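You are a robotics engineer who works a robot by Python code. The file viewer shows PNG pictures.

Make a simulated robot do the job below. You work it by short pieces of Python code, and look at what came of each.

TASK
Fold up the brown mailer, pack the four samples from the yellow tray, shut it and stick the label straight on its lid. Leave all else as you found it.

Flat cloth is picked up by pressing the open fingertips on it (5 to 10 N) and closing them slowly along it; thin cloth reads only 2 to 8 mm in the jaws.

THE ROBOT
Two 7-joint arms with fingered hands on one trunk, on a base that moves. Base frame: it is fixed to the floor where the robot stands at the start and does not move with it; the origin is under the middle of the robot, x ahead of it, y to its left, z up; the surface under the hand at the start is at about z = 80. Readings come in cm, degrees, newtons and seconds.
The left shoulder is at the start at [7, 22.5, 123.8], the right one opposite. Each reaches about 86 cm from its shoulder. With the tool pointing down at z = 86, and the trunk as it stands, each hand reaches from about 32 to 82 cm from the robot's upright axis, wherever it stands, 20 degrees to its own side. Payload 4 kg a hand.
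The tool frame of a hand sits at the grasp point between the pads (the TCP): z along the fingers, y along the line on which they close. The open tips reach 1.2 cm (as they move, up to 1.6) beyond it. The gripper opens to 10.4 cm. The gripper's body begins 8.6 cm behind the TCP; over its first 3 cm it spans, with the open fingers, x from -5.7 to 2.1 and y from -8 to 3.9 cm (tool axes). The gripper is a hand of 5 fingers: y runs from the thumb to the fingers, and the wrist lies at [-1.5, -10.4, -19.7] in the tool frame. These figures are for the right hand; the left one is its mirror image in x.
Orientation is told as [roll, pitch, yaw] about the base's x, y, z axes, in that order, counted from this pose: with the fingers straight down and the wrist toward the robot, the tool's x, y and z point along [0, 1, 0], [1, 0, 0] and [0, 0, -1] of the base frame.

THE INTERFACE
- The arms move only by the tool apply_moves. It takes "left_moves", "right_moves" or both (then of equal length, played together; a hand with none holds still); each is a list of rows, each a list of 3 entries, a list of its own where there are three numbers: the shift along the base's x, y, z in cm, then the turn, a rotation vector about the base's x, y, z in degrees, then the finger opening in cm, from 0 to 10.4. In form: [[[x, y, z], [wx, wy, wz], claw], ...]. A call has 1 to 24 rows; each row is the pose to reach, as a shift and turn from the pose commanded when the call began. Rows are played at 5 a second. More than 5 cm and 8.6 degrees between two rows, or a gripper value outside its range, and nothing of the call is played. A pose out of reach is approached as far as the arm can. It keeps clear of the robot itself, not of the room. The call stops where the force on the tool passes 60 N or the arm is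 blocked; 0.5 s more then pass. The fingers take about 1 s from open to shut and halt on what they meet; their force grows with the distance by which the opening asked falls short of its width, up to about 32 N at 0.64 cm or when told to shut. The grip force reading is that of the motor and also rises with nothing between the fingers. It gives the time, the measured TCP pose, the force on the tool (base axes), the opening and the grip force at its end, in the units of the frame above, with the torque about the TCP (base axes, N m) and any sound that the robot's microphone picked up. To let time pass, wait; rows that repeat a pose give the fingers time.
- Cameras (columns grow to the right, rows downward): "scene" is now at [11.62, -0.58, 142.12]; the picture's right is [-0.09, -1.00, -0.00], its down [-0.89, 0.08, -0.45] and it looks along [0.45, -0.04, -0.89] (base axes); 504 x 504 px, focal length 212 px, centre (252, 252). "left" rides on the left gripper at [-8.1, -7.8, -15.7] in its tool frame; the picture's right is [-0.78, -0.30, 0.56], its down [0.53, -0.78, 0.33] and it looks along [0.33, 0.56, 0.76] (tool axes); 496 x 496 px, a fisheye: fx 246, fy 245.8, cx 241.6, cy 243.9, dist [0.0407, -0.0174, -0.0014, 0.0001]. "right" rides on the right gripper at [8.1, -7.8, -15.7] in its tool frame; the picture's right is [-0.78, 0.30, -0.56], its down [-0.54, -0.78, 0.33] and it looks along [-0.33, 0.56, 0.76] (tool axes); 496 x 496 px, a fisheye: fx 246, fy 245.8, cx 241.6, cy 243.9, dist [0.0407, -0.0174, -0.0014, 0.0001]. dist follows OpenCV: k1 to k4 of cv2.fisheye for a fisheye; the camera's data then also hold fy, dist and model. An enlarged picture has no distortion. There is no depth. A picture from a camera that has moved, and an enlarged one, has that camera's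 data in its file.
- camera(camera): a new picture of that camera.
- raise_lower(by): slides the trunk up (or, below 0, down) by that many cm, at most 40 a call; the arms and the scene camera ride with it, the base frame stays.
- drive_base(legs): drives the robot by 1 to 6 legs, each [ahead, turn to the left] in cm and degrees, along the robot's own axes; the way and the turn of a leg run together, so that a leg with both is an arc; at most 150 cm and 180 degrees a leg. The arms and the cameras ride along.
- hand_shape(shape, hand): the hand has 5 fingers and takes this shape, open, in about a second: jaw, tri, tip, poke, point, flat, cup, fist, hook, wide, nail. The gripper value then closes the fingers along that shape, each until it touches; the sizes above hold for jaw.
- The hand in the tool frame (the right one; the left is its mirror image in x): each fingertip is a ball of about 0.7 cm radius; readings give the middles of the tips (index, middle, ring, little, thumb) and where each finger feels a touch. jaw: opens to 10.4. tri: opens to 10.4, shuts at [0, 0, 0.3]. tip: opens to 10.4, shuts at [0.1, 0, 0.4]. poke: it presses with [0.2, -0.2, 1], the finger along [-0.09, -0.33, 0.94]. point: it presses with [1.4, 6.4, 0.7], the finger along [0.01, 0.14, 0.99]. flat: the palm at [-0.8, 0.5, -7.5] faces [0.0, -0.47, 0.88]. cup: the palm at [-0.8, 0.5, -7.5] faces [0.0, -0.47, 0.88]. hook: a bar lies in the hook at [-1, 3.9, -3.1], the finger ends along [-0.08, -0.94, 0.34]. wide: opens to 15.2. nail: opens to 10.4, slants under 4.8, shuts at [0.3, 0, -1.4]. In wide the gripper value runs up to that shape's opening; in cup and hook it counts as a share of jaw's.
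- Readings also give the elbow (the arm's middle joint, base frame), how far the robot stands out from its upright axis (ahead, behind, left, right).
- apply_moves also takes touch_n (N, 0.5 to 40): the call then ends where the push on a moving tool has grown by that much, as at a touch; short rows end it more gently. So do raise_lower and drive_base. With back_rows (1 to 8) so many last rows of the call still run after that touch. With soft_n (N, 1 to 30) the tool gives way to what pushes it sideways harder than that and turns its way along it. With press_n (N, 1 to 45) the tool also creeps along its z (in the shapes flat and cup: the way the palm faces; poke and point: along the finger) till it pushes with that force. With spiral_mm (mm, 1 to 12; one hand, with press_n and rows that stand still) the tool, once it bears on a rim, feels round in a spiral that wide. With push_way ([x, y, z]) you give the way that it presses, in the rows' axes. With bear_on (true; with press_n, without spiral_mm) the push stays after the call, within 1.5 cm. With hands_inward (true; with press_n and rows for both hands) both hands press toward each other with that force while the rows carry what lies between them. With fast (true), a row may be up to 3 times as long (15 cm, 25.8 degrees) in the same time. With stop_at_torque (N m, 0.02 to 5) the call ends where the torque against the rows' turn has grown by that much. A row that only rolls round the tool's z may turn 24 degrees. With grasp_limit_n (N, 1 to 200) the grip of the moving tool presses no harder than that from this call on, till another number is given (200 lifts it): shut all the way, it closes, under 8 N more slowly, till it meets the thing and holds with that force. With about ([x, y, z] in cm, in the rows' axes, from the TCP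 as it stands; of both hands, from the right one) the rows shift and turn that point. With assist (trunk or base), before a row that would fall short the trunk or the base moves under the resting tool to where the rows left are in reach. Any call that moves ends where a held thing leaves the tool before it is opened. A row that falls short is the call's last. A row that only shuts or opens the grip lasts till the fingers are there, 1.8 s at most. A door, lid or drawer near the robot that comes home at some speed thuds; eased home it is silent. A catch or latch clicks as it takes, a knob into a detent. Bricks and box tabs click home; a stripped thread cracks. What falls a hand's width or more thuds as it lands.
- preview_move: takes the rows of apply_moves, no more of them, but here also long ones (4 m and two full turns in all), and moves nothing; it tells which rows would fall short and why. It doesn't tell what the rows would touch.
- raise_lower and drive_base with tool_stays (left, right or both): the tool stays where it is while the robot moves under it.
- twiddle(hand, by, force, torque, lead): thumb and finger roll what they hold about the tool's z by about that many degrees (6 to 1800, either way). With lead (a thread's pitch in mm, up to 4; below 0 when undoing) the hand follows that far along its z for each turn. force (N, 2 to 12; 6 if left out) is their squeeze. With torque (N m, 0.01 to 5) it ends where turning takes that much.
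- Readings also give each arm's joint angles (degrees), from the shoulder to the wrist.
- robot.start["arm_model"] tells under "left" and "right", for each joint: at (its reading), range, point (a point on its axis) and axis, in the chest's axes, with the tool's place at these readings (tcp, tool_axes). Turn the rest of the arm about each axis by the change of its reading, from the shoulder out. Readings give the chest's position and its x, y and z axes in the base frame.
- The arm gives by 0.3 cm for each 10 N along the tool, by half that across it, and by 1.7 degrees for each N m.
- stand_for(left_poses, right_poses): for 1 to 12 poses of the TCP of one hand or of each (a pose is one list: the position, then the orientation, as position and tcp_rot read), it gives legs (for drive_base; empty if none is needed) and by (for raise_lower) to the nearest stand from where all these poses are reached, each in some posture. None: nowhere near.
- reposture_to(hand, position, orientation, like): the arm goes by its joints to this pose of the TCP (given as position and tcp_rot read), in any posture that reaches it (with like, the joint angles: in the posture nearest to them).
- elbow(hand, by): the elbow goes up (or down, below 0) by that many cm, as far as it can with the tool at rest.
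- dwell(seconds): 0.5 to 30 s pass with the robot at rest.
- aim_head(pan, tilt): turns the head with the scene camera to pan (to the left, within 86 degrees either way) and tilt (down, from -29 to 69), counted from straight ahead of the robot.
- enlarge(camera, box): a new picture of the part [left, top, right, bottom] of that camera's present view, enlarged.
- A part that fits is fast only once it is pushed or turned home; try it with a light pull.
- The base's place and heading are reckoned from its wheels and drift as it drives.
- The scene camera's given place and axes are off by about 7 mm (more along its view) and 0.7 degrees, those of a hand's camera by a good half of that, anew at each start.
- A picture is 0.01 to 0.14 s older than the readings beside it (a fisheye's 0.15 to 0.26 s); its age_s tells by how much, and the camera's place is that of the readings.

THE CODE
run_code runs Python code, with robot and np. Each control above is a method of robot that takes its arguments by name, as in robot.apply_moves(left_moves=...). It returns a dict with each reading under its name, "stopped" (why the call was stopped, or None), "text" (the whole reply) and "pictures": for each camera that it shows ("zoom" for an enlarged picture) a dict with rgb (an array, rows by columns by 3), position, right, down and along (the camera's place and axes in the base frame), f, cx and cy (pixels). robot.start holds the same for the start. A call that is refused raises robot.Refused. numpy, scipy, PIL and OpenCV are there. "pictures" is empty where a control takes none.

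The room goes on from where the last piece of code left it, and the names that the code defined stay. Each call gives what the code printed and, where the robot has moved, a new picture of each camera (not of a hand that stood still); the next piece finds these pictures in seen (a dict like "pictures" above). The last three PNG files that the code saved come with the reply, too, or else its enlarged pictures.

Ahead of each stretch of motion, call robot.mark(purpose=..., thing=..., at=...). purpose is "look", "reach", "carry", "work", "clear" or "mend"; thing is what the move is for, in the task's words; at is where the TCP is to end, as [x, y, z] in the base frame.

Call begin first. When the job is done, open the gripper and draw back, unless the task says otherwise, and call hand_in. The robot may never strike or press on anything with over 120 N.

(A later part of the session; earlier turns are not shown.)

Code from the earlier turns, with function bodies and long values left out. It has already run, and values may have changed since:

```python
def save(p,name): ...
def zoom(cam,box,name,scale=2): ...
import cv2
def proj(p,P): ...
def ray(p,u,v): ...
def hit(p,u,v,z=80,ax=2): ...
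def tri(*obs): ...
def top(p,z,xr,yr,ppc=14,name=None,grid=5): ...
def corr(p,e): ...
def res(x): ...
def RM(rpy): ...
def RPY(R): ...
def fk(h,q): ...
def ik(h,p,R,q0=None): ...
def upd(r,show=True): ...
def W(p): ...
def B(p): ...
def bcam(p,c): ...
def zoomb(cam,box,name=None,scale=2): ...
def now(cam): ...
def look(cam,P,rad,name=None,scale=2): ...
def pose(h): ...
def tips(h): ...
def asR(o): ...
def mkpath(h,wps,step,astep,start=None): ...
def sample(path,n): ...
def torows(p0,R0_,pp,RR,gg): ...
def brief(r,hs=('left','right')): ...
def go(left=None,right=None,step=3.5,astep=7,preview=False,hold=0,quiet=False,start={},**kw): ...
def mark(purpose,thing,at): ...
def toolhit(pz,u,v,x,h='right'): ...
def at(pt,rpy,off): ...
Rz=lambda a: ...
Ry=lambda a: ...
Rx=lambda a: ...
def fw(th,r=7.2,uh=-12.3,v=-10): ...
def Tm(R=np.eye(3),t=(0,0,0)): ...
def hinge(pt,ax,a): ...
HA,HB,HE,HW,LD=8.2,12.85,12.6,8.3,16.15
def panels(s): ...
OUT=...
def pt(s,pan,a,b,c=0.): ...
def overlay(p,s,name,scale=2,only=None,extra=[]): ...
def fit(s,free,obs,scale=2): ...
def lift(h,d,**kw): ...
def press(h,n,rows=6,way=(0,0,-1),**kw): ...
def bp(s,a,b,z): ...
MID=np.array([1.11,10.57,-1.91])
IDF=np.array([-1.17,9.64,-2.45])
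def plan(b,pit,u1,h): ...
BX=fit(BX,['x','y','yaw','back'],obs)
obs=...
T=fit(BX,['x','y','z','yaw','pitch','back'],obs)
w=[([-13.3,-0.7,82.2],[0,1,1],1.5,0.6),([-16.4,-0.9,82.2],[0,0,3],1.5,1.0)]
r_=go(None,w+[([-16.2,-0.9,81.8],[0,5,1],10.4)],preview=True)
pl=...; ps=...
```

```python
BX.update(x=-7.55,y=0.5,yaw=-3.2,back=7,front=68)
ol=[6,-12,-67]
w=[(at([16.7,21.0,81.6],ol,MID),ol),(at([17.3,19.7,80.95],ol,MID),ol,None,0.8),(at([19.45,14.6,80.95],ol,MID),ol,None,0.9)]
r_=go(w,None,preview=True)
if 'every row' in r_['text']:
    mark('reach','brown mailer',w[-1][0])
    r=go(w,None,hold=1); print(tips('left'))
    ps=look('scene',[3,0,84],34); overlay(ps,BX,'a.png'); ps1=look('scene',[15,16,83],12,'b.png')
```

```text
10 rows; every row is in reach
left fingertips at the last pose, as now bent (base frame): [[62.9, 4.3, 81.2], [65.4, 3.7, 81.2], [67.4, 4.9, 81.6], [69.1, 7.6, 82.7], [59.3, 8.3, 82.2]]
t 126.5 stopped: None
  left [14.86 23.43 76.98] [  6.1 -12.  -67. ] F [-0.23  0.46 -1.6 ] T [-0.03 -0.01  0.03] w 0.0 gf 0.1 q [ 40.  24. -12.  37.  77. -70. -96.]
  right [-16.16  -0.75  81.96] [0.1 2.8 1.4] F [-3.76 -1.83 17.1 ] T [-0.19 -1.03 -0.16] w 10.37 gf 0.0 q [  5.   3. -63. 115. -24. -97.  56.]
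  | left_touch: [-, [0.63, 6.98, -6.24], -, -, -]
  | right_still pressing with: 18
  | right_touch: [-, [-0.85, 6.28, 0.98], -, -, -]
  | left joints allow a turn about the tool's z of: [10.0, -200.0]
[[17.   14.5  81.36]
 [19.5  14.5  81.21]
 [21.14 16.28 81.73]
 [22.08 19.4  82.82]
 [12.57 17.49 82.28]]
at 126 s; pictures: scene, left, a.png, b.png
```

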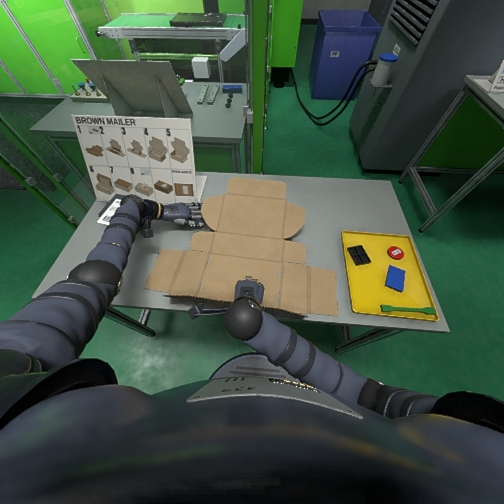

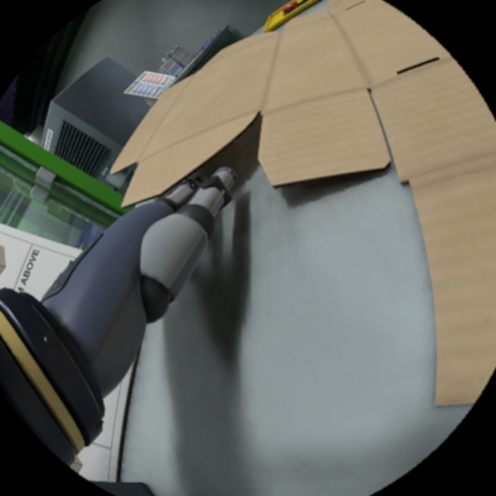

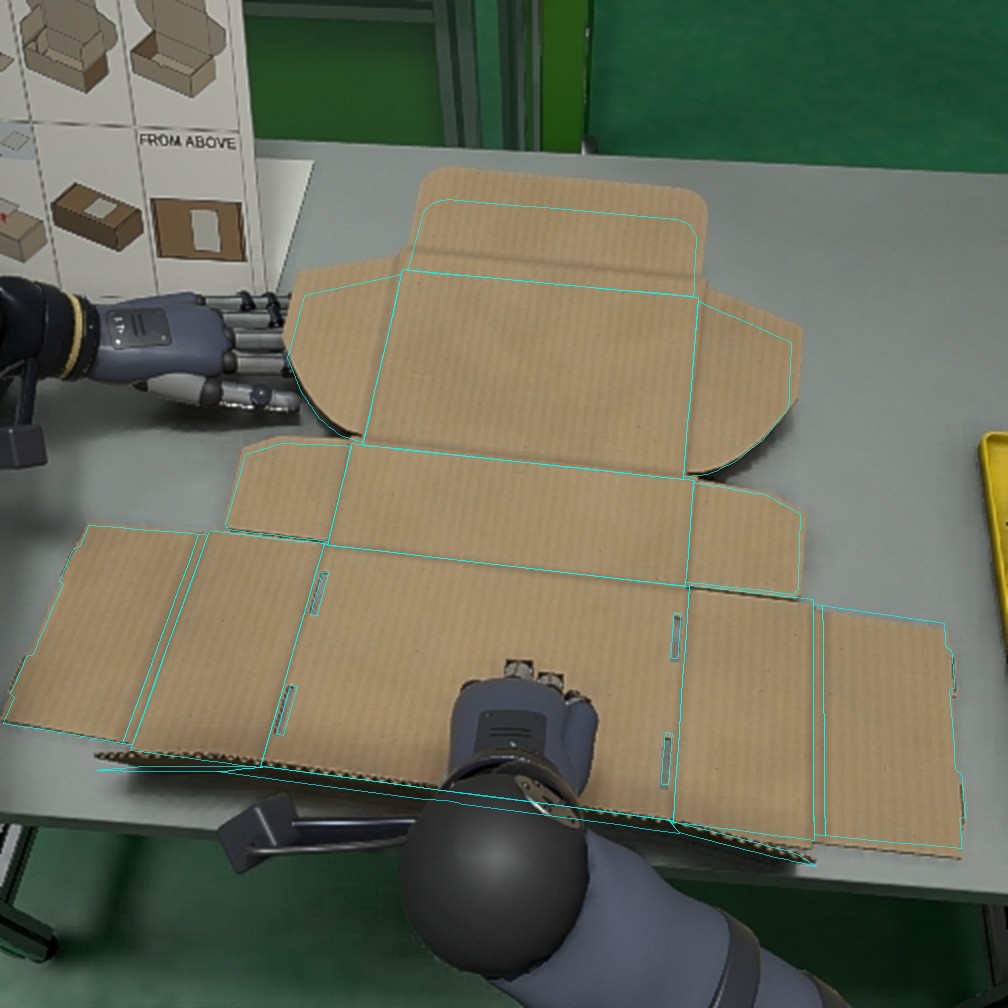

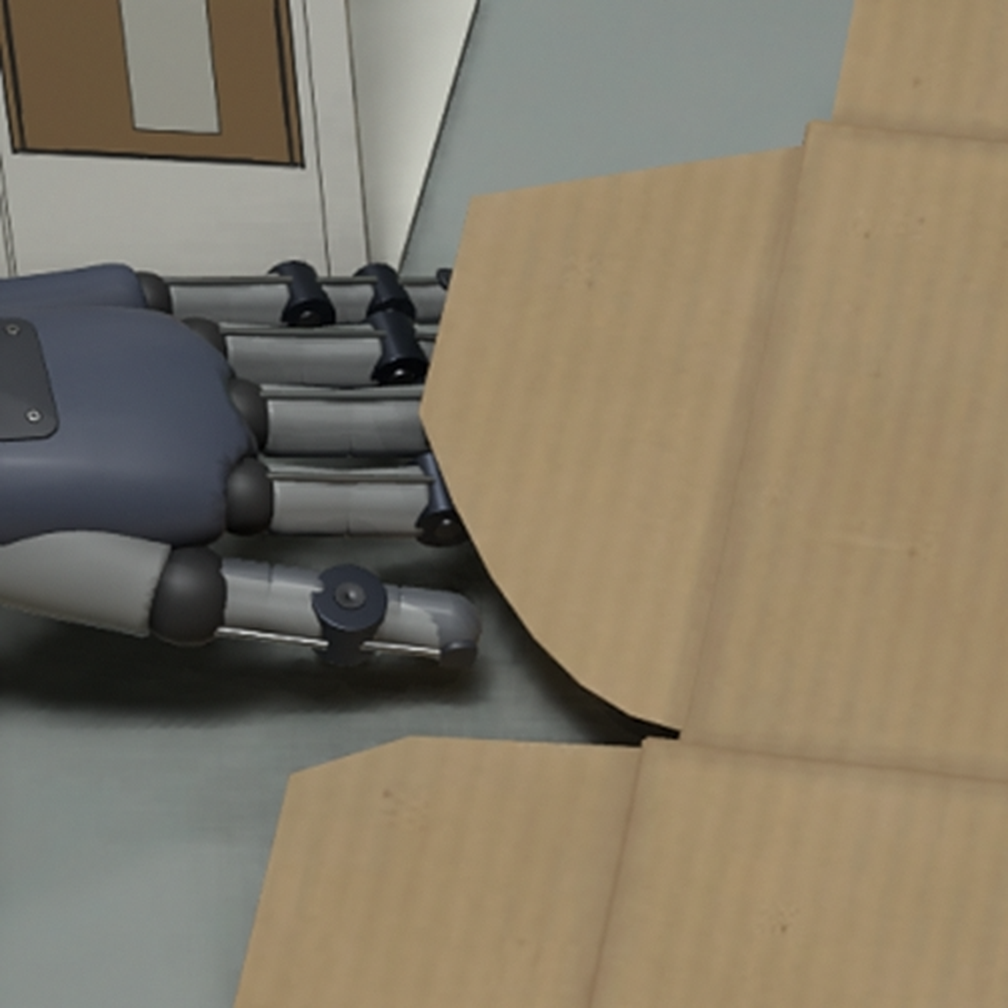

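```python
def bw(th,r=16.3,b=None):
    t=np.radians(th)
    if b is None: b=np.interp(th,[8,50,90],[15.4,15.9,16.4])
    c=bp(BX,8.2+r*np.cos(t)+0.85*np.sin(t),b,80.1+r*np.sin(t)-0.85*np.cos(t))
    o=[np.interp(th,[8,60,100],[6,4,0]),-12,np.interp(th,[8,25,70],[-67,-72,-95])]
    return (at(c,o,IDF),o)
w=[bw(14,15.7),bw(25,16.1),bw(37),bw(50),bw(62),bw(75)]
r_=go(w+[bw(90),bw(105),bw(120),bw(132)],None,preview=True)
if 'every row' in r_['text']:
    mark('work','brown mailer',w[-1][0])
    r=go(w,None,step=1.8,hold=2); print(tips('left'))
    BX.update(back=75)
    ps=look('scene',[3,0,88],36); overlay(ps,BX,'a.png')
```

```text
10 rows; every row is in reach
left fingertips at the last pose, as now bent (base frame): [[38.6, 13.3, 92.8], [40.3, 11.5, 92.5], [42.8, 11.6, 92.7], [45.7, 13.0, 93.6], [37.6, 18.4, 94.1]]
t 129.4 stopped: None
  left [ 8.64 24.59 91.09] [  2.3 -12.1 -94.8] F [ 2.09  1.08 -0.7 ] T [-0.05  0.08  0.14] w 0.0 gf 0.1 q [  46.   32.  -14.   53.   83. -104.  -94.]
  right [-16.11  -0.9   81.69] [0.2 3.  1.3] F [-1.9  -1.02 15.7 ] T [-0.15 -1.   -0.09] w 10.36 gf 0.0 q [  5.   3. -63. 115. -24. -97.  56.]
  | left_mean force: [1.98, 0.36, -1.21]
  | left_touch: [[-1.64, 10.42, -2.39], -, -, -, -]
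  | right_mean force: [-1.87, -0.65, 17.14]
  | right_still pressing with: 18
  | right_touch: [-, [-0.93, 6.21, 1.18], -, -, -]
  | left joints allow a turn about the tool's z of: [80.0, -170.0]
[[ 6.7  15.81 95.4 ]
 [ 8.88 14.66 95.2 ]
 [11.04 15.28 95.65]
 [13.42 17.57 96.6 ]
 [ 4.14 20.45 96.67]]
at 129 s; pictures: scene, left, a.png
```

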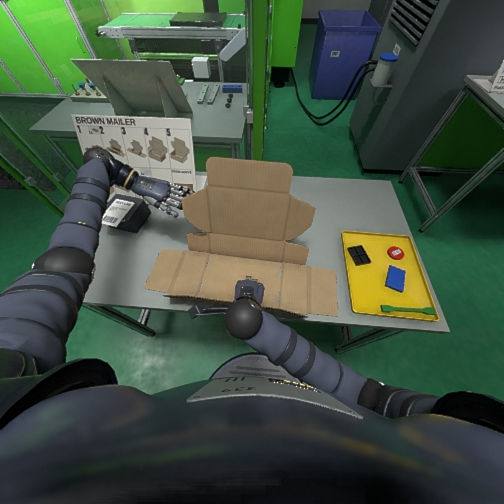

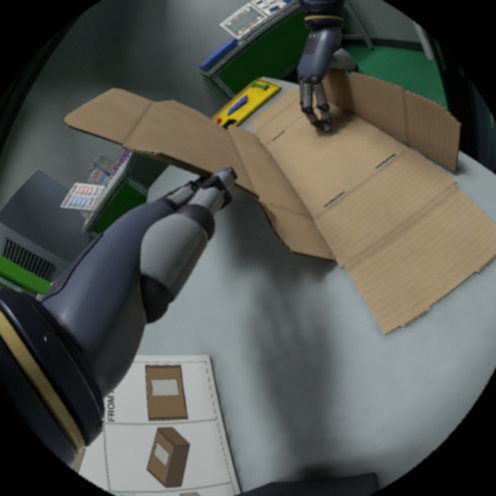

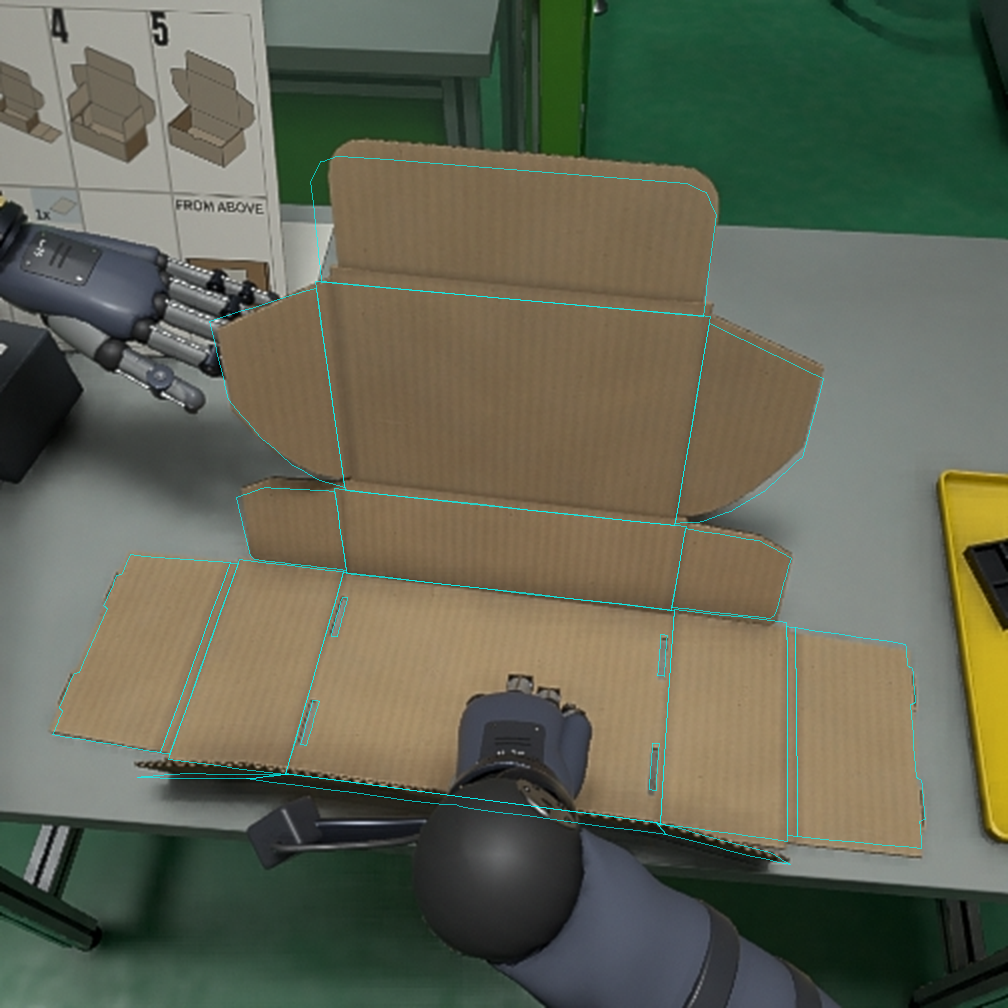

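```python
w=[bw(90),bw(105),bw(120),bw(129),bw(137)]
r_=go(w,None,preview=True)
if 'every row' in r_['text']:
    mark('work','brown mailer',w[-1][0])
    r=go(w,None,step=1.8,hold=4); print(tips('left'))
    BX.update(back=130)
    ps=look('scene',[-3,0,88],36); overlay(ps,BX,'a.png'); pl=zoomb('left',[60,5,460,405]); overlay(pl,BX,'b.png')
```

```text
6 rows; every row is in reach
left fingertips at the last pose, as now bent (base frame): [[37.7, 13.8, 91.9], [39.4, 12.0, 91.6], [41.8, 12.1, 91.9], [44.7, 13.5, 92.9], [36.5, 18.9, 93.3]]
t 132.7 stopped: None
  left [-7.9  25.87 87.32] [  0.1 -12.1 -95.4] F [0.92 0.04 1.6 ] T [-0.1   0.    0.05] w 9.59 gf 0.0 q [  9.  48.  -4.  90.  97. -96. -86.]
  right [-16.15  -0.93  81.7 ] [0.1 2.7 1.3] F [-1.87 -1.12 18.4 ] T [-0.15 -1.15 -0.09] w 10.4 gf 0.0 q [  5.   3. -63. 115. -24. -97.  56.]
  | left_mean force: [0.41, -0.06, 1.04]
  | left_touch: [[-1.54, 9.6, -1.87], -, -, -, -]
  | right_mean force: [-1.74, -0.6, 18.75]
  | right_still pressing with: 18
  | right_touch: [-, [-0.99, 6.26, 1.14], -, -, -]
  | left joints allow a turn about the tool's z of: [110.0, -180.0]
[[ -9.75  17.31  91.6 ]
 [ -7.69  15.92  91.38]
 [ -5.51  16.51  91.76]
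 [ -3.05  18.74  92.63]
 [-12.27  21.8   93.06]]
at 133 s; pictures: scene, left, a.png, b.png
```

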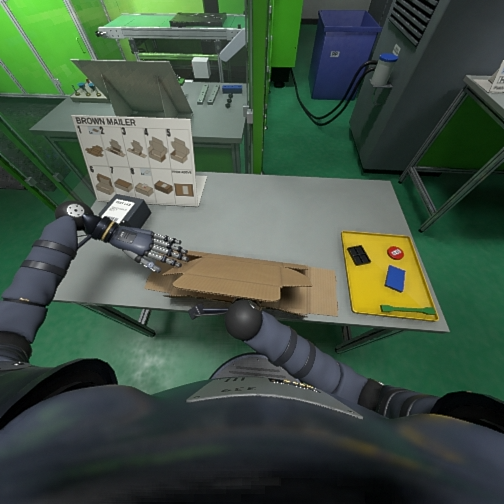

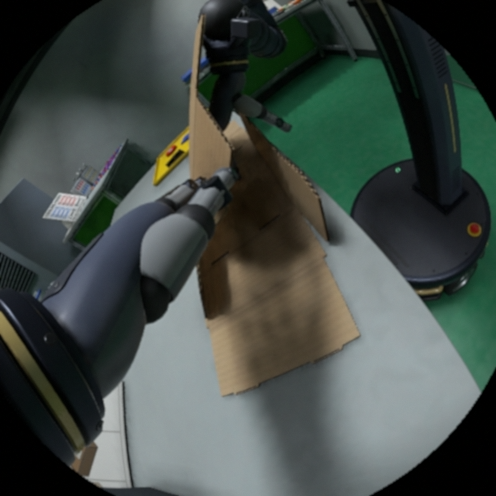

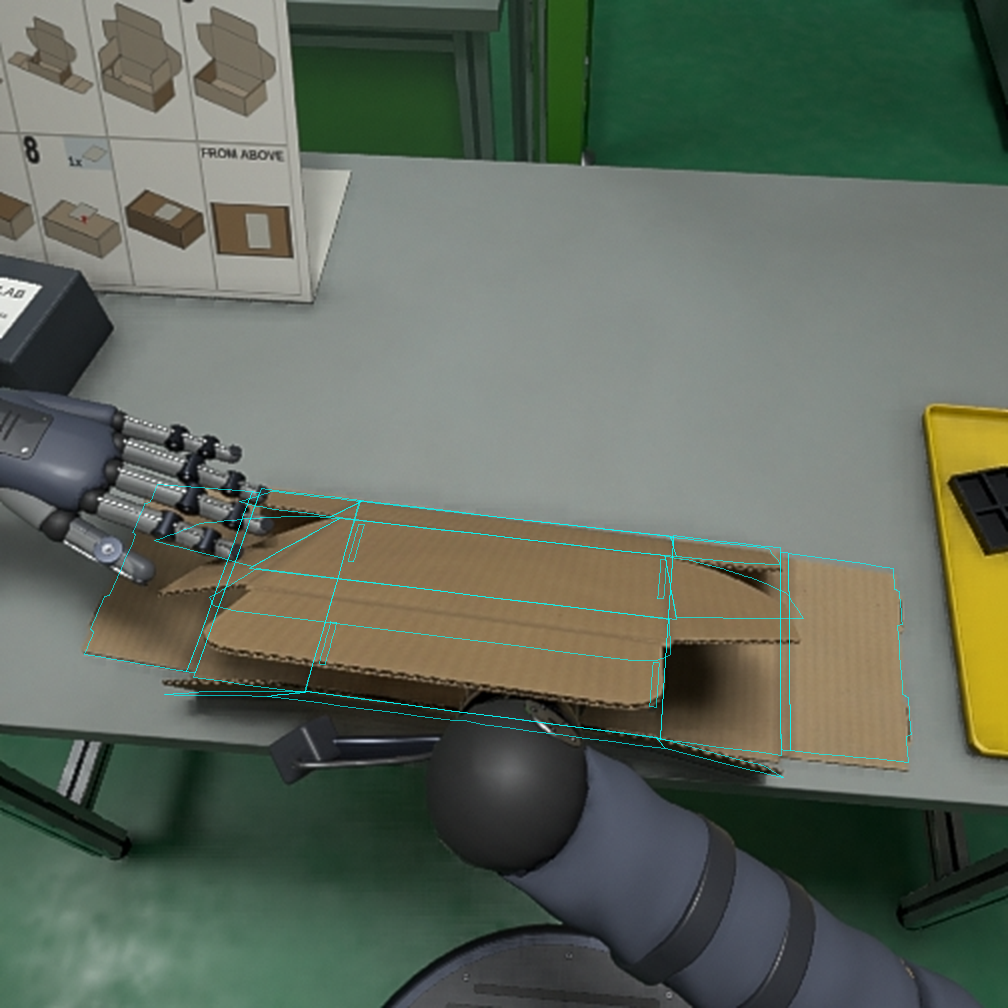

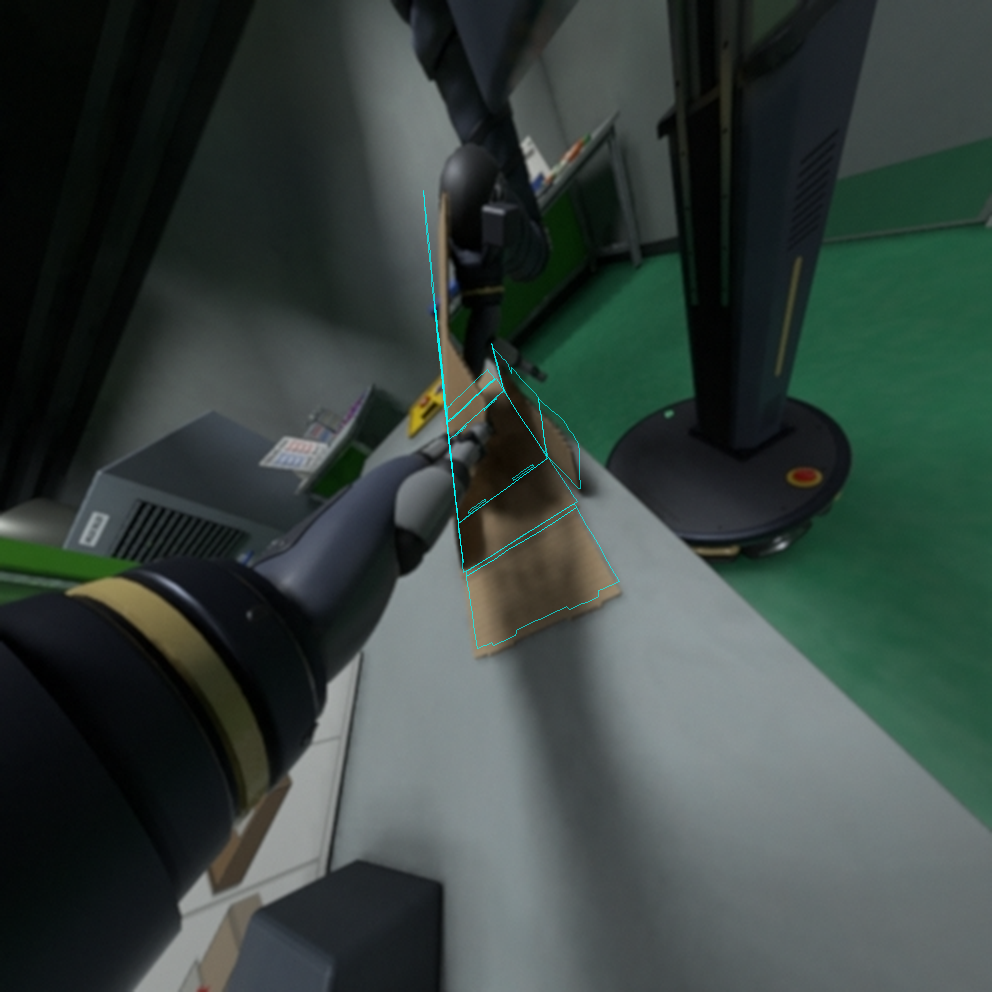

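```python
r=go([bw(141)],None,step=1.0,hold=5)
for i in range(3):
    r=upd(robot.dwell(seconds=4),False); print([l for l in r['text'].split('\n') if 'mean' in l or 'touch' in l])
BX.update(back=136)
pl=zoomb('left',[130,5,330,205]); overlay(pl,BX,'b.png')
```

```text
t 134.6 stopped: None
  left [-8.5  25.9  86.77] [ -0.3 -12.1 -94.7] F [2.41 1.06 0.6 ] T [-0.15  0.1   0.19] w 0.01 gf 0.0 q [  7.  48.  -3.  91.  97. -95. -86.]
  right [-16.1   -0.91  81.7 ] [0.1 2.7 1.3] F [-0.16 -0.56 17.9 ] T [-0.14 -1.1  -0.05] w 10.4 gf 0.1 q [  5.   3. -63. 115. -24. -97.  56.]
  | left_mean force: [2.18, 0.17, 1.04]
  | left_touch: [[-1.59, 9.86, -2.1], -, -, -, -]
  | right_mean force: [-1.16, -0.46, 18.73]
  | right_still pressing with: 18
  | right_touch: [-, [-0.99, 6.12, 1.11], -, -, -]
  | left joints allow a turn about the tool's z of: [110.0, -180.0]
['left_mean force: [1.63, 0.52, 1.26]', 'left_touch: [[-1.61, 9.93, -2.09], -, -, -, -]', 'right_mean force: [-0.76, -0.9, 18.07]', 'right_touch: [-, [-0.84, 6.21, 1.13], -, -, -]']
['left_mean force: [1.27, 0.29, 1.41]', 'left_touch: [[-1.58, 9.94, -2.2], -, -, -, -]', 'right_mean force: [-1.2, -0.82, 18.05]', 'right_touch: [-, [-0.88, 6.17, 1.05], -, -, -]']
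['left_mean force: [1.39, 0.45, 1.35]', 'left_touch: [[-1.56, 9.98, -2.02], -, -, -, -]', 'right_mean force: [-1.18, -0.85, 17.71]', 'right_touch: [-, [-0.92, 6.21, 1.22], -, -, -]']
at 147 s; pictures: scene, left, b.png
```

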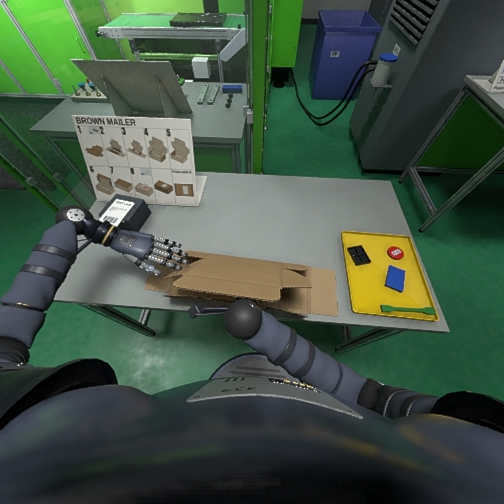

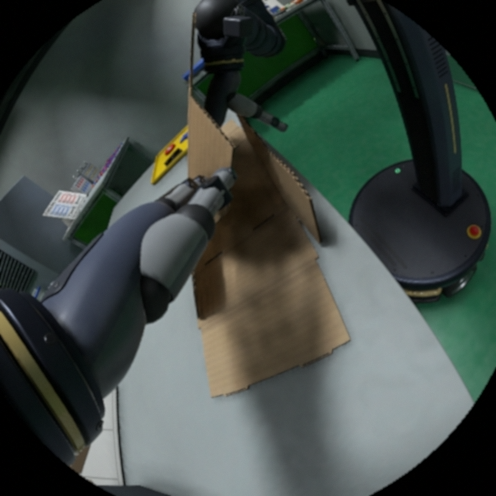

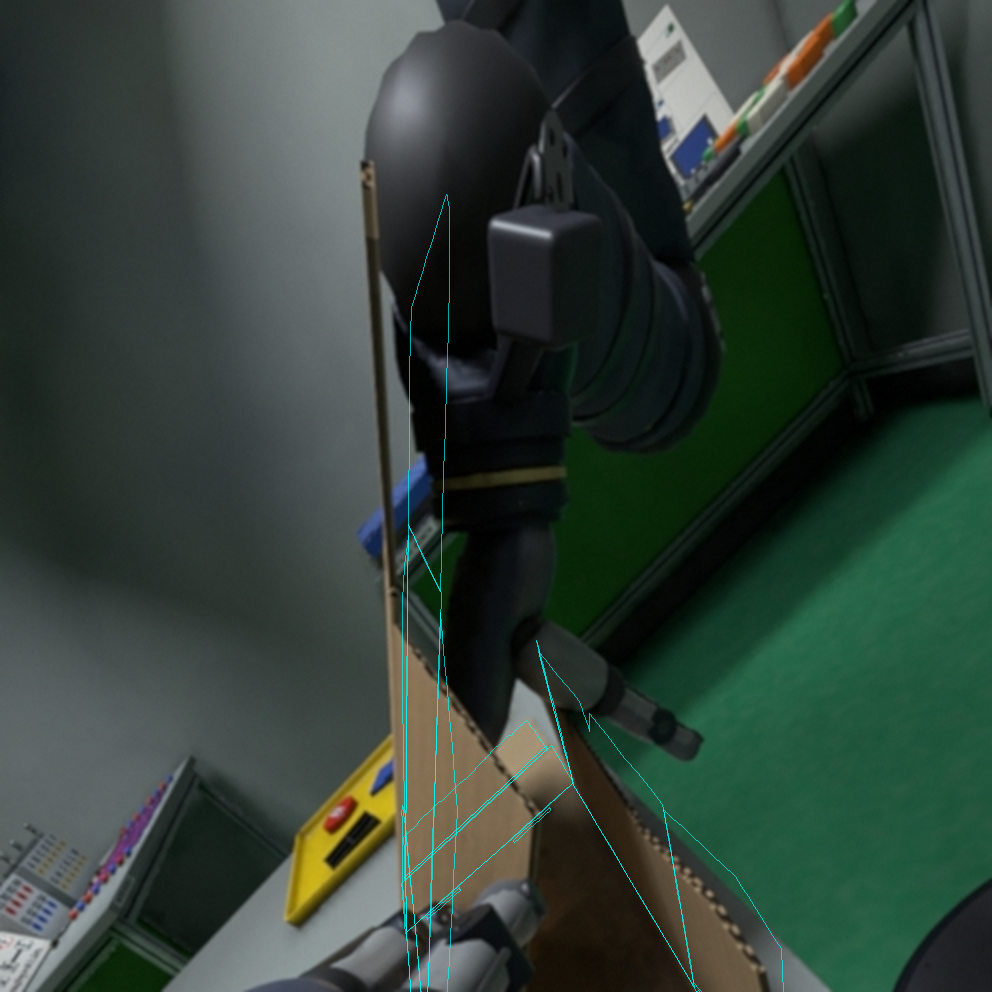

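```python
mark('clear','brown mailer',bw(56)[0])
w=[bw(125),bw(105),bw(85),bw(70),bw(56)]
r=go(w,None,step=2.6,hold=3); print(tips('left'))
BX.update(back=62,wingL=10)
ps=look('scene',[3,0,88],36); overlay(ps,BX,'a.png'); pl=zoomb('left',[40,20,440,420]); overlay(pl,BX,'b.png')
```

```text
t 149.3 stopped: None
  left [12.29 24.49 88.66] [  4.  -11.6 -88.1] F [-0.17 -0.15  0.1 ] T [ 0.01 -0.02  0.  ] w 9.64 gf 0.1 q [ 50.  31. -19.  44.  83. -94. -97.]
  right [-16.25  -0.77  81.87] [0.1 2.9 1.2] F [-0.5  -0.44 17.6 ] T [-0.13 -1.02 -0.05] w 10.4 gf 0.0 q [  5.   3. -63. 114. -24. -97.  56.]
  | left_mean force: [-0.02, -0.12, 0.01]
  | right_mean force: [-1.54, -0.32, 17.51]
  | right_still pressing with: 18
  | right_touch: [-, [-0.91, 6.22, 1.07], -, -, -]
  | left joints allow a turn about the tool's z of: [20.0, -250.0]
[[11.23 15.52 92.92]
 [13.63 14.62 92.71]
 [15.68 15.5  93.23]
 [17.73 18.05 94.27]
 [ 8.17 19.77 94.08]]
at 149 s; pictures: scene, left, a.png, b.png
```

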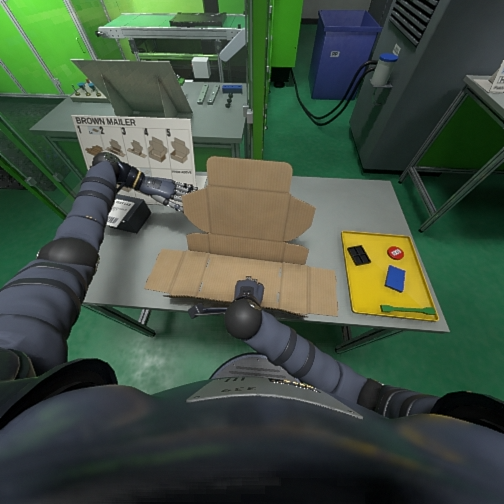

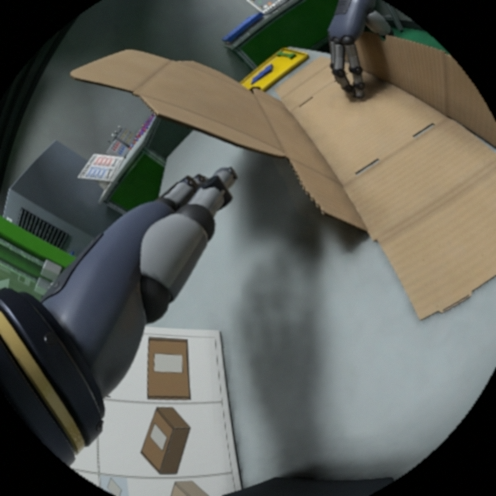

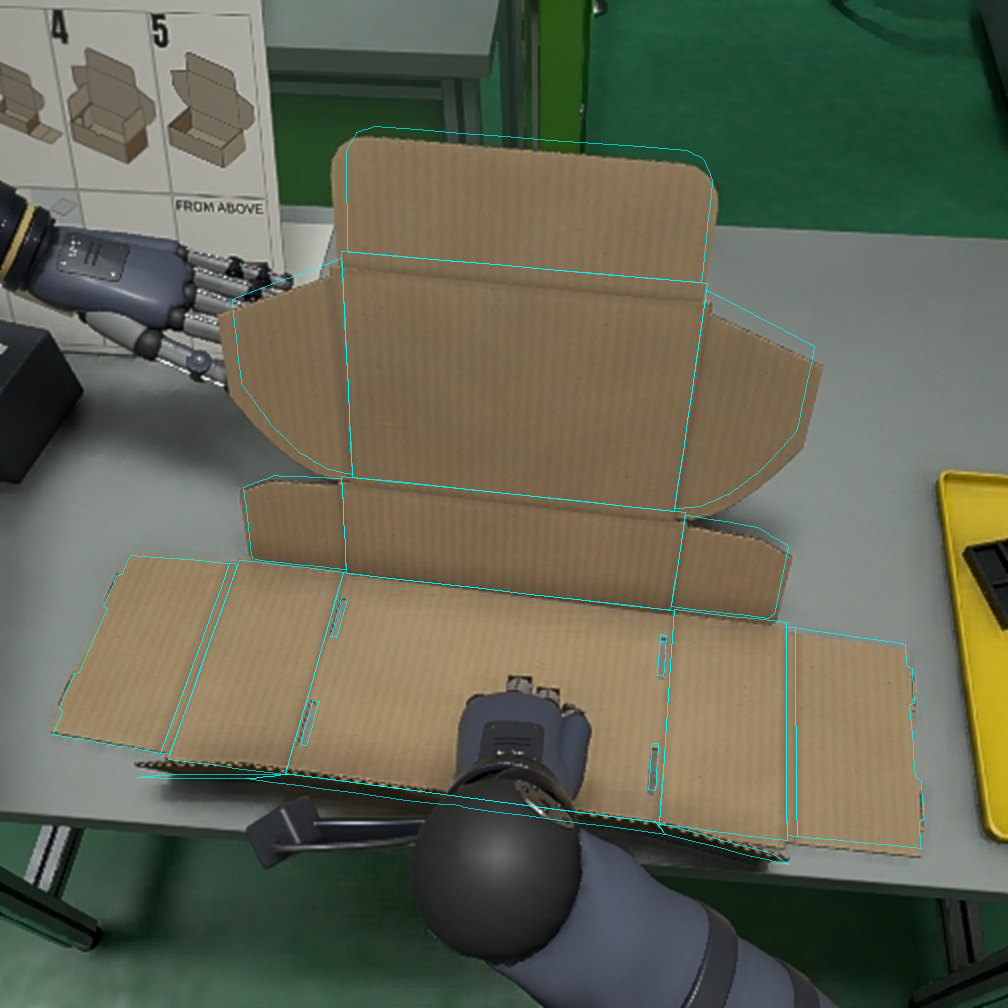

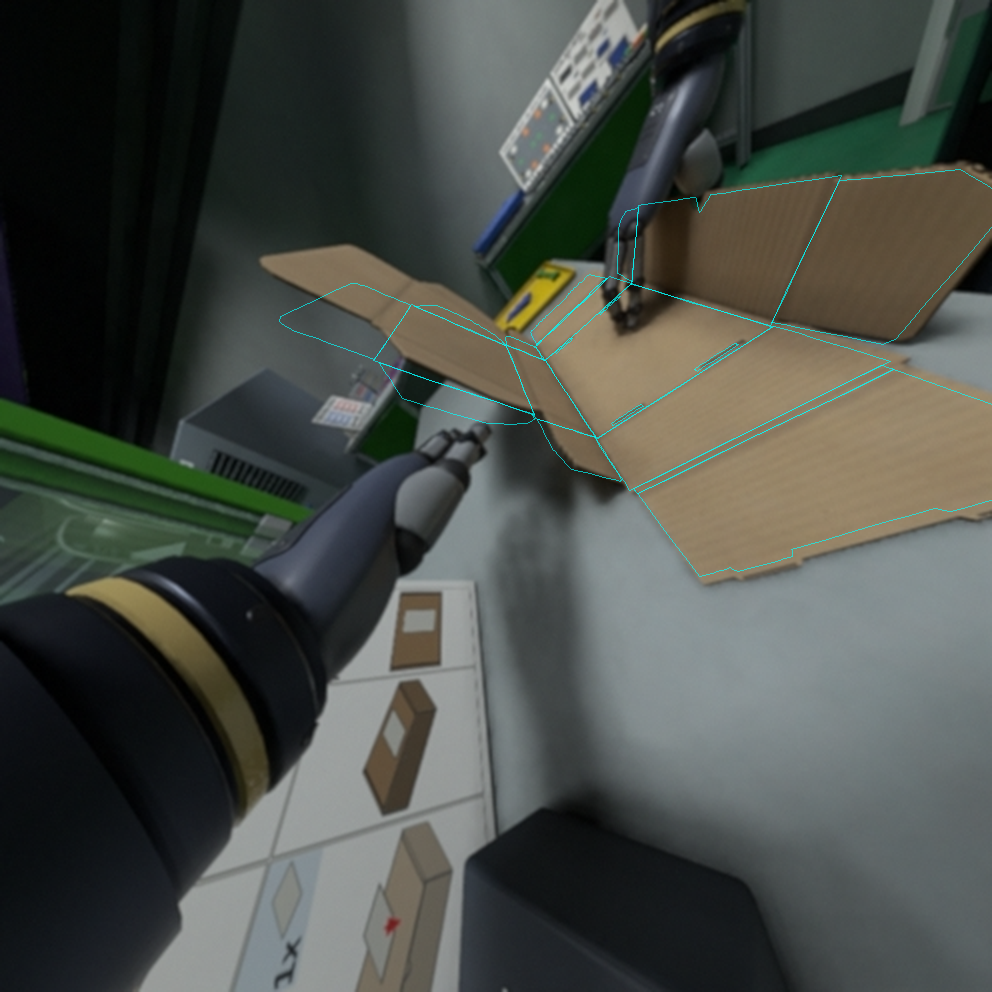

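```python
obs=[(ps,'floor',6,12.2,344,598),(ps,'floor',2.63,12.2,334,637),(ps,'floor',-2.63,12.2,314,702),(ps,'floor',-6,12.2,302,746),(ps,'floor',2.63,-12.2,661,678),(ps,'floor',6,-12.2,664,636),(ps,'floor',-2.63,-12.2,654,746),(ps,'floor',-6,-12.2,652,793),
(ps,'lid',16.7,11.8,346,478),(ps,'lid',16.7,-11.8,677,519),(ps,'wingR',23.4,-19.1,804,445),(ps,'wingR',29.25,-19.1,823,366),(ps,'wingL',29.25,19.1,218,316),(ps,'lid',32.65,11.8,330,264),(ps,'lid',32.65,-11.8,714,300),(ps,'inL',7.6,29.95,130,555),(ps,'inL',-7.6,29.95,51,734),(ps,'inR',-7.6,-29.95,922,855),(ps,'inR',7.6,-29.95,907,645),(ps,'beR',14.68,-20.22,791,553),(ps,'beL',14.68,20.22,241,490),(ps,'feL',-14.68,20.22,136,764),
(pl,'lid',32.65,11.8,376,322),(pl,'wingL',29.25,19.1,402,360),(pl,'lid',16.7,11.8,533,408),(pl,'front',-16.5,12.6,838,175),(pl,'front',-16.5,1.1,708,193),(pl,'feL',-15.95,17.75,965,163),(pl,'beL',14.68,20.22,575,468)]
BX=fit(BX,['x','y','yaw','back','lid','front','wingL','feL','beL'],obs)
```

```text
{'x': -7.71, 'y': 0.51, 'yaw': -3.5, 'back': 66.65, 'lid': 4.15, 'front': 70.28, 'wingL': 11.13, 'feL': -10.8, 'beL': -1.53} res cm [0.11 0.07 0.09 0.05 0.05 0.14 0.1  0.03 0.34 0.22 0.25 0.19 0.02 0.13 0.23 0.08 0.12 0.16 0.25 0.05 0.15 1.25 0.14 0.84 0.41 0.25 0.45 0.51 0.21]
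at 149 s; pictures: none, as the robot has not moved
```

```python
from matplotlib.path import Path as MP
```

```text
Traceback (most recent call last):
  File "code72", line 2, in <module>
    from matplotlib.path import Path as MP
ModuleNotFoundError: No module named 'matplotlib'
at 149 s; pictures: none, as the robot has not moved
```

```python
def seg(a,b,ra,rb,n=8): return np.c_[np.linspace(a,b,n),np.linspace(ra,rb,n)]
def body(): # right hand, tool frame
    return np.vstack([seg([0.7,2.2,-7.2],[-0.3,-4.5,-12.5],1.4,1.8),seg([-1.6,2.3,-7.2],[-1.5,-4.5,-12.5],1.4,2.0),seg([-4.3,1.3,-7.6],[-2.8,-4.5,-12.5],1.3,1.8),seg([-1.5,-6.3,-14.3],[-1.5,-10.4,-19.7],3.8,4.6,4),seg([8.1,-7.8,-16.5],[1,-9.5,-19],2.2,1.2,5)])
FLAT=np.vstack([seg([1.17,9.64,-2.45],[0.9,2.4,-6.7],.75,.95,12),seg([-1.11,10.57,-1.91],[-0.9,2.6,-6.6],.75,.95,12),seg([-3.26,9.83,-2.43],[-2.7,2.3,-6.8],.75,.95,12),seg([-5.5,7.61,-3.79],[-4.4,1.5,-7.3],.7,.9,12),seg([4.06,5.54,-4.74],[3.2,0.3,-7.7],.78,1.15),seg([3.2,0.3,-7.7],[1,-3,-10],1.3,1.6),body()])
def mir(S): S=S.copy(); S[:,0]*=-1; return S
def world(S,p,R): return p+S[:,:3]@asR(R).T,S[:,3]
def pdist(P,M,k):
    Q=(np.c_[P,np.ones(len(P))]@np.linalg.inv(M[k]).T)[:,:3]; poly=np.array(OUT[k],np.float32)
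    d=np.array([max(0,-cv2.pointPolygonTest(poly,(float(x),float(y)),True)) for x,y in Q[:,:2]])
    return np.hypot(d,Q[:,2]),Q
def clear(S,p,R,s,skip=()):
    P,r=world(S,p,R); M=panels(s); out={k:float((pdist(P,M,k)[0]-r-0.08).min()) for k in OUT if k not in skip}; out['table']=float((P[:,2]-r).min()-80)
    return {k:round(v,1) for k,v in sorted(out.items(),key=lambda x:x[1])[:4]}
def touchpose(S,R,s,k,ab,ref):
    M=panels(s)[k]; n=M[:3,2]; p=at(pt(s,k,*ab)-n*5,R,ref)
    for i in range(60):
        P,r=world(S,p,R); d=(pdist(P,panels(s),k)[0]-r-0.08); g=d.min()
        if g<0.02: break
        p=p+n*min(g,1.0)
    j=d.argmin(); return p,j,pdist(P,panels(s),k)[1][j]
FL=mir(FLAT); Y=BX['yaw']
def earplan(S,k,sgn,sched,wall,h=3.2):
    out=[]
    for psi,yaw,rr,ref in sched:
        s=dict(BX); s[k]=psi; s[wall]=BX[wall]+(9*np.cos(np.radians(psi)) if psi>0 else 0)
        o=[0,-8,yaw+BX['yaw']]; side=1 if k[-1]=='L' else -1
        p,j,q=touchpose(S,o,s,k,(sgn*(8.2+h),side*(HE+rr)),ref)
        print(psi,p,'contact',j//12,j%12,q[:2]-[sgn*8.2,side*HE],clear(S,p,o,s,skip=(k,))); out.append((p,o))
    return out
RNG=np.array([3.26,9.83,-2.43])
sched=[(0,-92,5.6,IDF),(20,-92,5.8,IDF),(40,-92,6,IDF),(60,-90,6,(IDF+MID)/2),(80,-85,6,MID),(100,-78,6,MID),(120,-70,6,MID),(135,-63,6,(MID+RNG)/2),(150,-55,6.2,(MID+RNG)/2)]
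wbe=earplan(FL,'beL',1,sched,'back')
pre=(wbe[0][0]+[2.0,0.3,0.3],wbe[0][1]); print(clear(FL,*pre,BX)); mid=((pose('left')[0]+pre[0])/2+[0.8,0,0],wbe[0][1]); print(clear(FL,*mid,BX))
r_=go([mid,pre]+wbe,None,preview=True)
```

```text
0 [ 5.9  27.09 78.84] contact 0 3 [4.06 7.71] {'table': 1.4, 'sideL': 2.5, 'inL': 3.3, 'spL': 3.4}
20 [ 3.3  27.38 79.73] contact 0 0 [3.2 5.8] {'table': 2.3, 'sideL': 2.6, 'spL': 3.4, 'inL': 3.6}
40 [ 1.43 26.89 80.31] contact 0 0 [3.2 6. ] {'sideL': 2.7, 'table': 2.9, 'back': 3.3, 'spL': 4.2}
60 [-1.32 26.31 81.09] contact 0 0 [3.02 7.24] {'sideL': 3.5, 'back': 3.6, 'table': 3.7, 'floor': 4.5}
80 [-4.18 24.86 81.85] contact 1 0 [3.2 6. ] {'back': 4.1, 'sideL': 4.3, 'wingL': 4.3, 'table': 4.5}
100 [-5.51 22.54 82.19] contact 1 0 [3.2 6. ] {'back': 3.8, 'wingL': 4.0, 'floor': 4.6, 'sideL': 4.6}
120 [-6.32 19.99 82.19] contact 1 0 [3.2 6. ] {'back': 3.4, 'wingL': 3.8, 'lid': 4.5, 'floor': 4.6}
135 [-7.6  17.36 81.77] contact 1 0 [2.64 7.  ] {'back': 3.4, 'floor': 4.2, 'table': 4.4, 'wingL': 4.5}
150 [-7.71 15.   81.28] contact 1 0 [2.69 7.24] {'back': 2.6, 'floor': 3.7, 'table': 3.9, 'lid': 4.2}
{'beL': 1.5, 'table': 1.7, 'inL': 4.0, 'spL': 4.1}
{'beL': 3.3, 'wingL': 4.1, 'back': 5.4, 'lid': 5.9}
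12 rows; every row is in reach
left fingertips at the last pose, as now bent (base frame): [[40.6, 2.0, 85.3], [43.1, 1.6, 84.9], [45.0, 3.1, 85.2], [46.5, 5.9, 86.3], [36.7, 5.3, 86.9]]
at 149 s; pictures: scene
```

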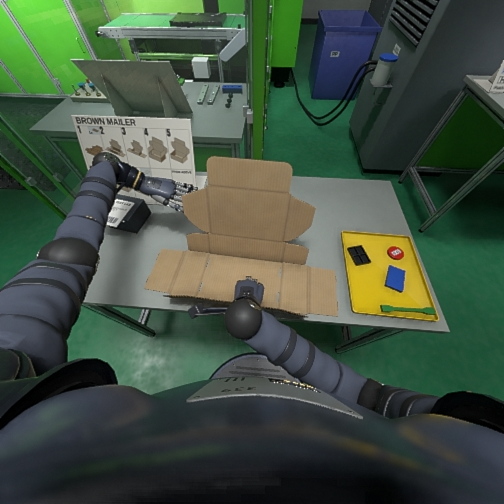

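```python
sched=[(0,-92,5.4,IDF),(20,-92,5.5,IDF),(40,-92,5.6,IDF),(60,-90,5.8,IDF),(80,-85,5.4,MID),(100,-78,5.5,MID),(120,-70,5.7,MID),(135,-63,5.8,MID),(152,-55,5.9,MID)]
wbe=earplan(FL,'beL',1,sched,'back')
mark('reach','brown mailer',pre[0])
r=go([mid,pre],None,step=3,quiet=True)
mark('work','brown mailer',wbe[-1][0])
r=go(wbe[:5],None,step=1.4,hold=2)
T=dict(BX); T.update(beL=80)
ps=look('scene',[-4,10,84],20); overlay(ps,T,'a.png'); pl=zoomb('left',[100,40,400,340]); overlay(pl,T,'b.png')
```

```text
0 [ 5.89 26.89 78.84] contact 0 3 [4.06 7.51] {'table': 1.4, 'sideL': 2.5, 'inL': 3.3, 'spL': 3.4}
20 [ 3.38 27.09 79.71] contact 0 0 [3.2 5.5] {'table': 2.3, 'sideL': 2.5, 'spL': 3.5, 'back': 3.7}
40 [ 1.65 26.57 80.24] contact 0 0 [3.2 5.6] {'sideL': 2.7, 'table': 2.9, 'back': 3.0, 'floor': 4.1}
60 [-0.13 25.52 80.85] contact 0 0 [3.2 5.8] {'back': 2.6, 'sideL': 3.3, 'table': 3.5, 'floor': 3.9}
80 [-3.64 24.73 81.63] contact 1 0 [3.2 5.4] {'back': 3.5, 'sideL': 4.1, 'wingL': 4.1, 'table': 4.2}
100 [-5.06 22.6  81.98] contact 1 0 [3.2 5.5] {'back': 3.3, 'wingL': 3.8, 'floor': 4.4, 'sideL': 4.4}
120 [-6.08 20.12 82.07] contact 1 0 [3.2 5.7] {'back': 3.2, 'wingL': 3.6, 'lid': 4.4, 'floor': 4.5}
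135 [-6.54 18.14 81.84] contact 1 0 [3.2 5.8] {'back': 2.7, 'wingL': 3.5, 'lid': 3.9, 'floor': 4.3}
152 [-6.66 15.97 81.29] contact 1 0 [3.2 5.9] {'back': 1.8, 'lid': 3.4, 'wingL': 3.4, 'floor': 3.7}
t 153.5 stopped: None
  left [-3.89 24.56 81.3 ] [ -0.3  -8.  -88.5] F [ 0.72  0.4  -1.2 ] T [-0.02  0.03  0.04] w 0.02 gf 0.0 q [ 14.  43. -12.  82.  89. -87. -86.]
  right [-16.06  -0.82  81.7 ] [0.1 2.9 1.1] F [-0.98 -0.99 16.7 ] T [-0.16 -1.09 -0.05] w 10.38 gf 0.0 q [  5.   3. -63. 114. -24. -97.  56.]
  | left_mean force: [0.59, 0.64, 0.02]
  | left_touch: [-, [0.58, 11.34, -1.69], -, -, -]
  | right_mean force: [-1.09, -1.05, 17.97]
  | right_still pressing with: 18
  | right_touch: [-, [-1.03, 6.22, 1.03], -, -, -]
  | left joints allow a turn about the tool's z of: [110.0, -200.0]
at 154 s; pictures: scene, left, a.png, b.png
```

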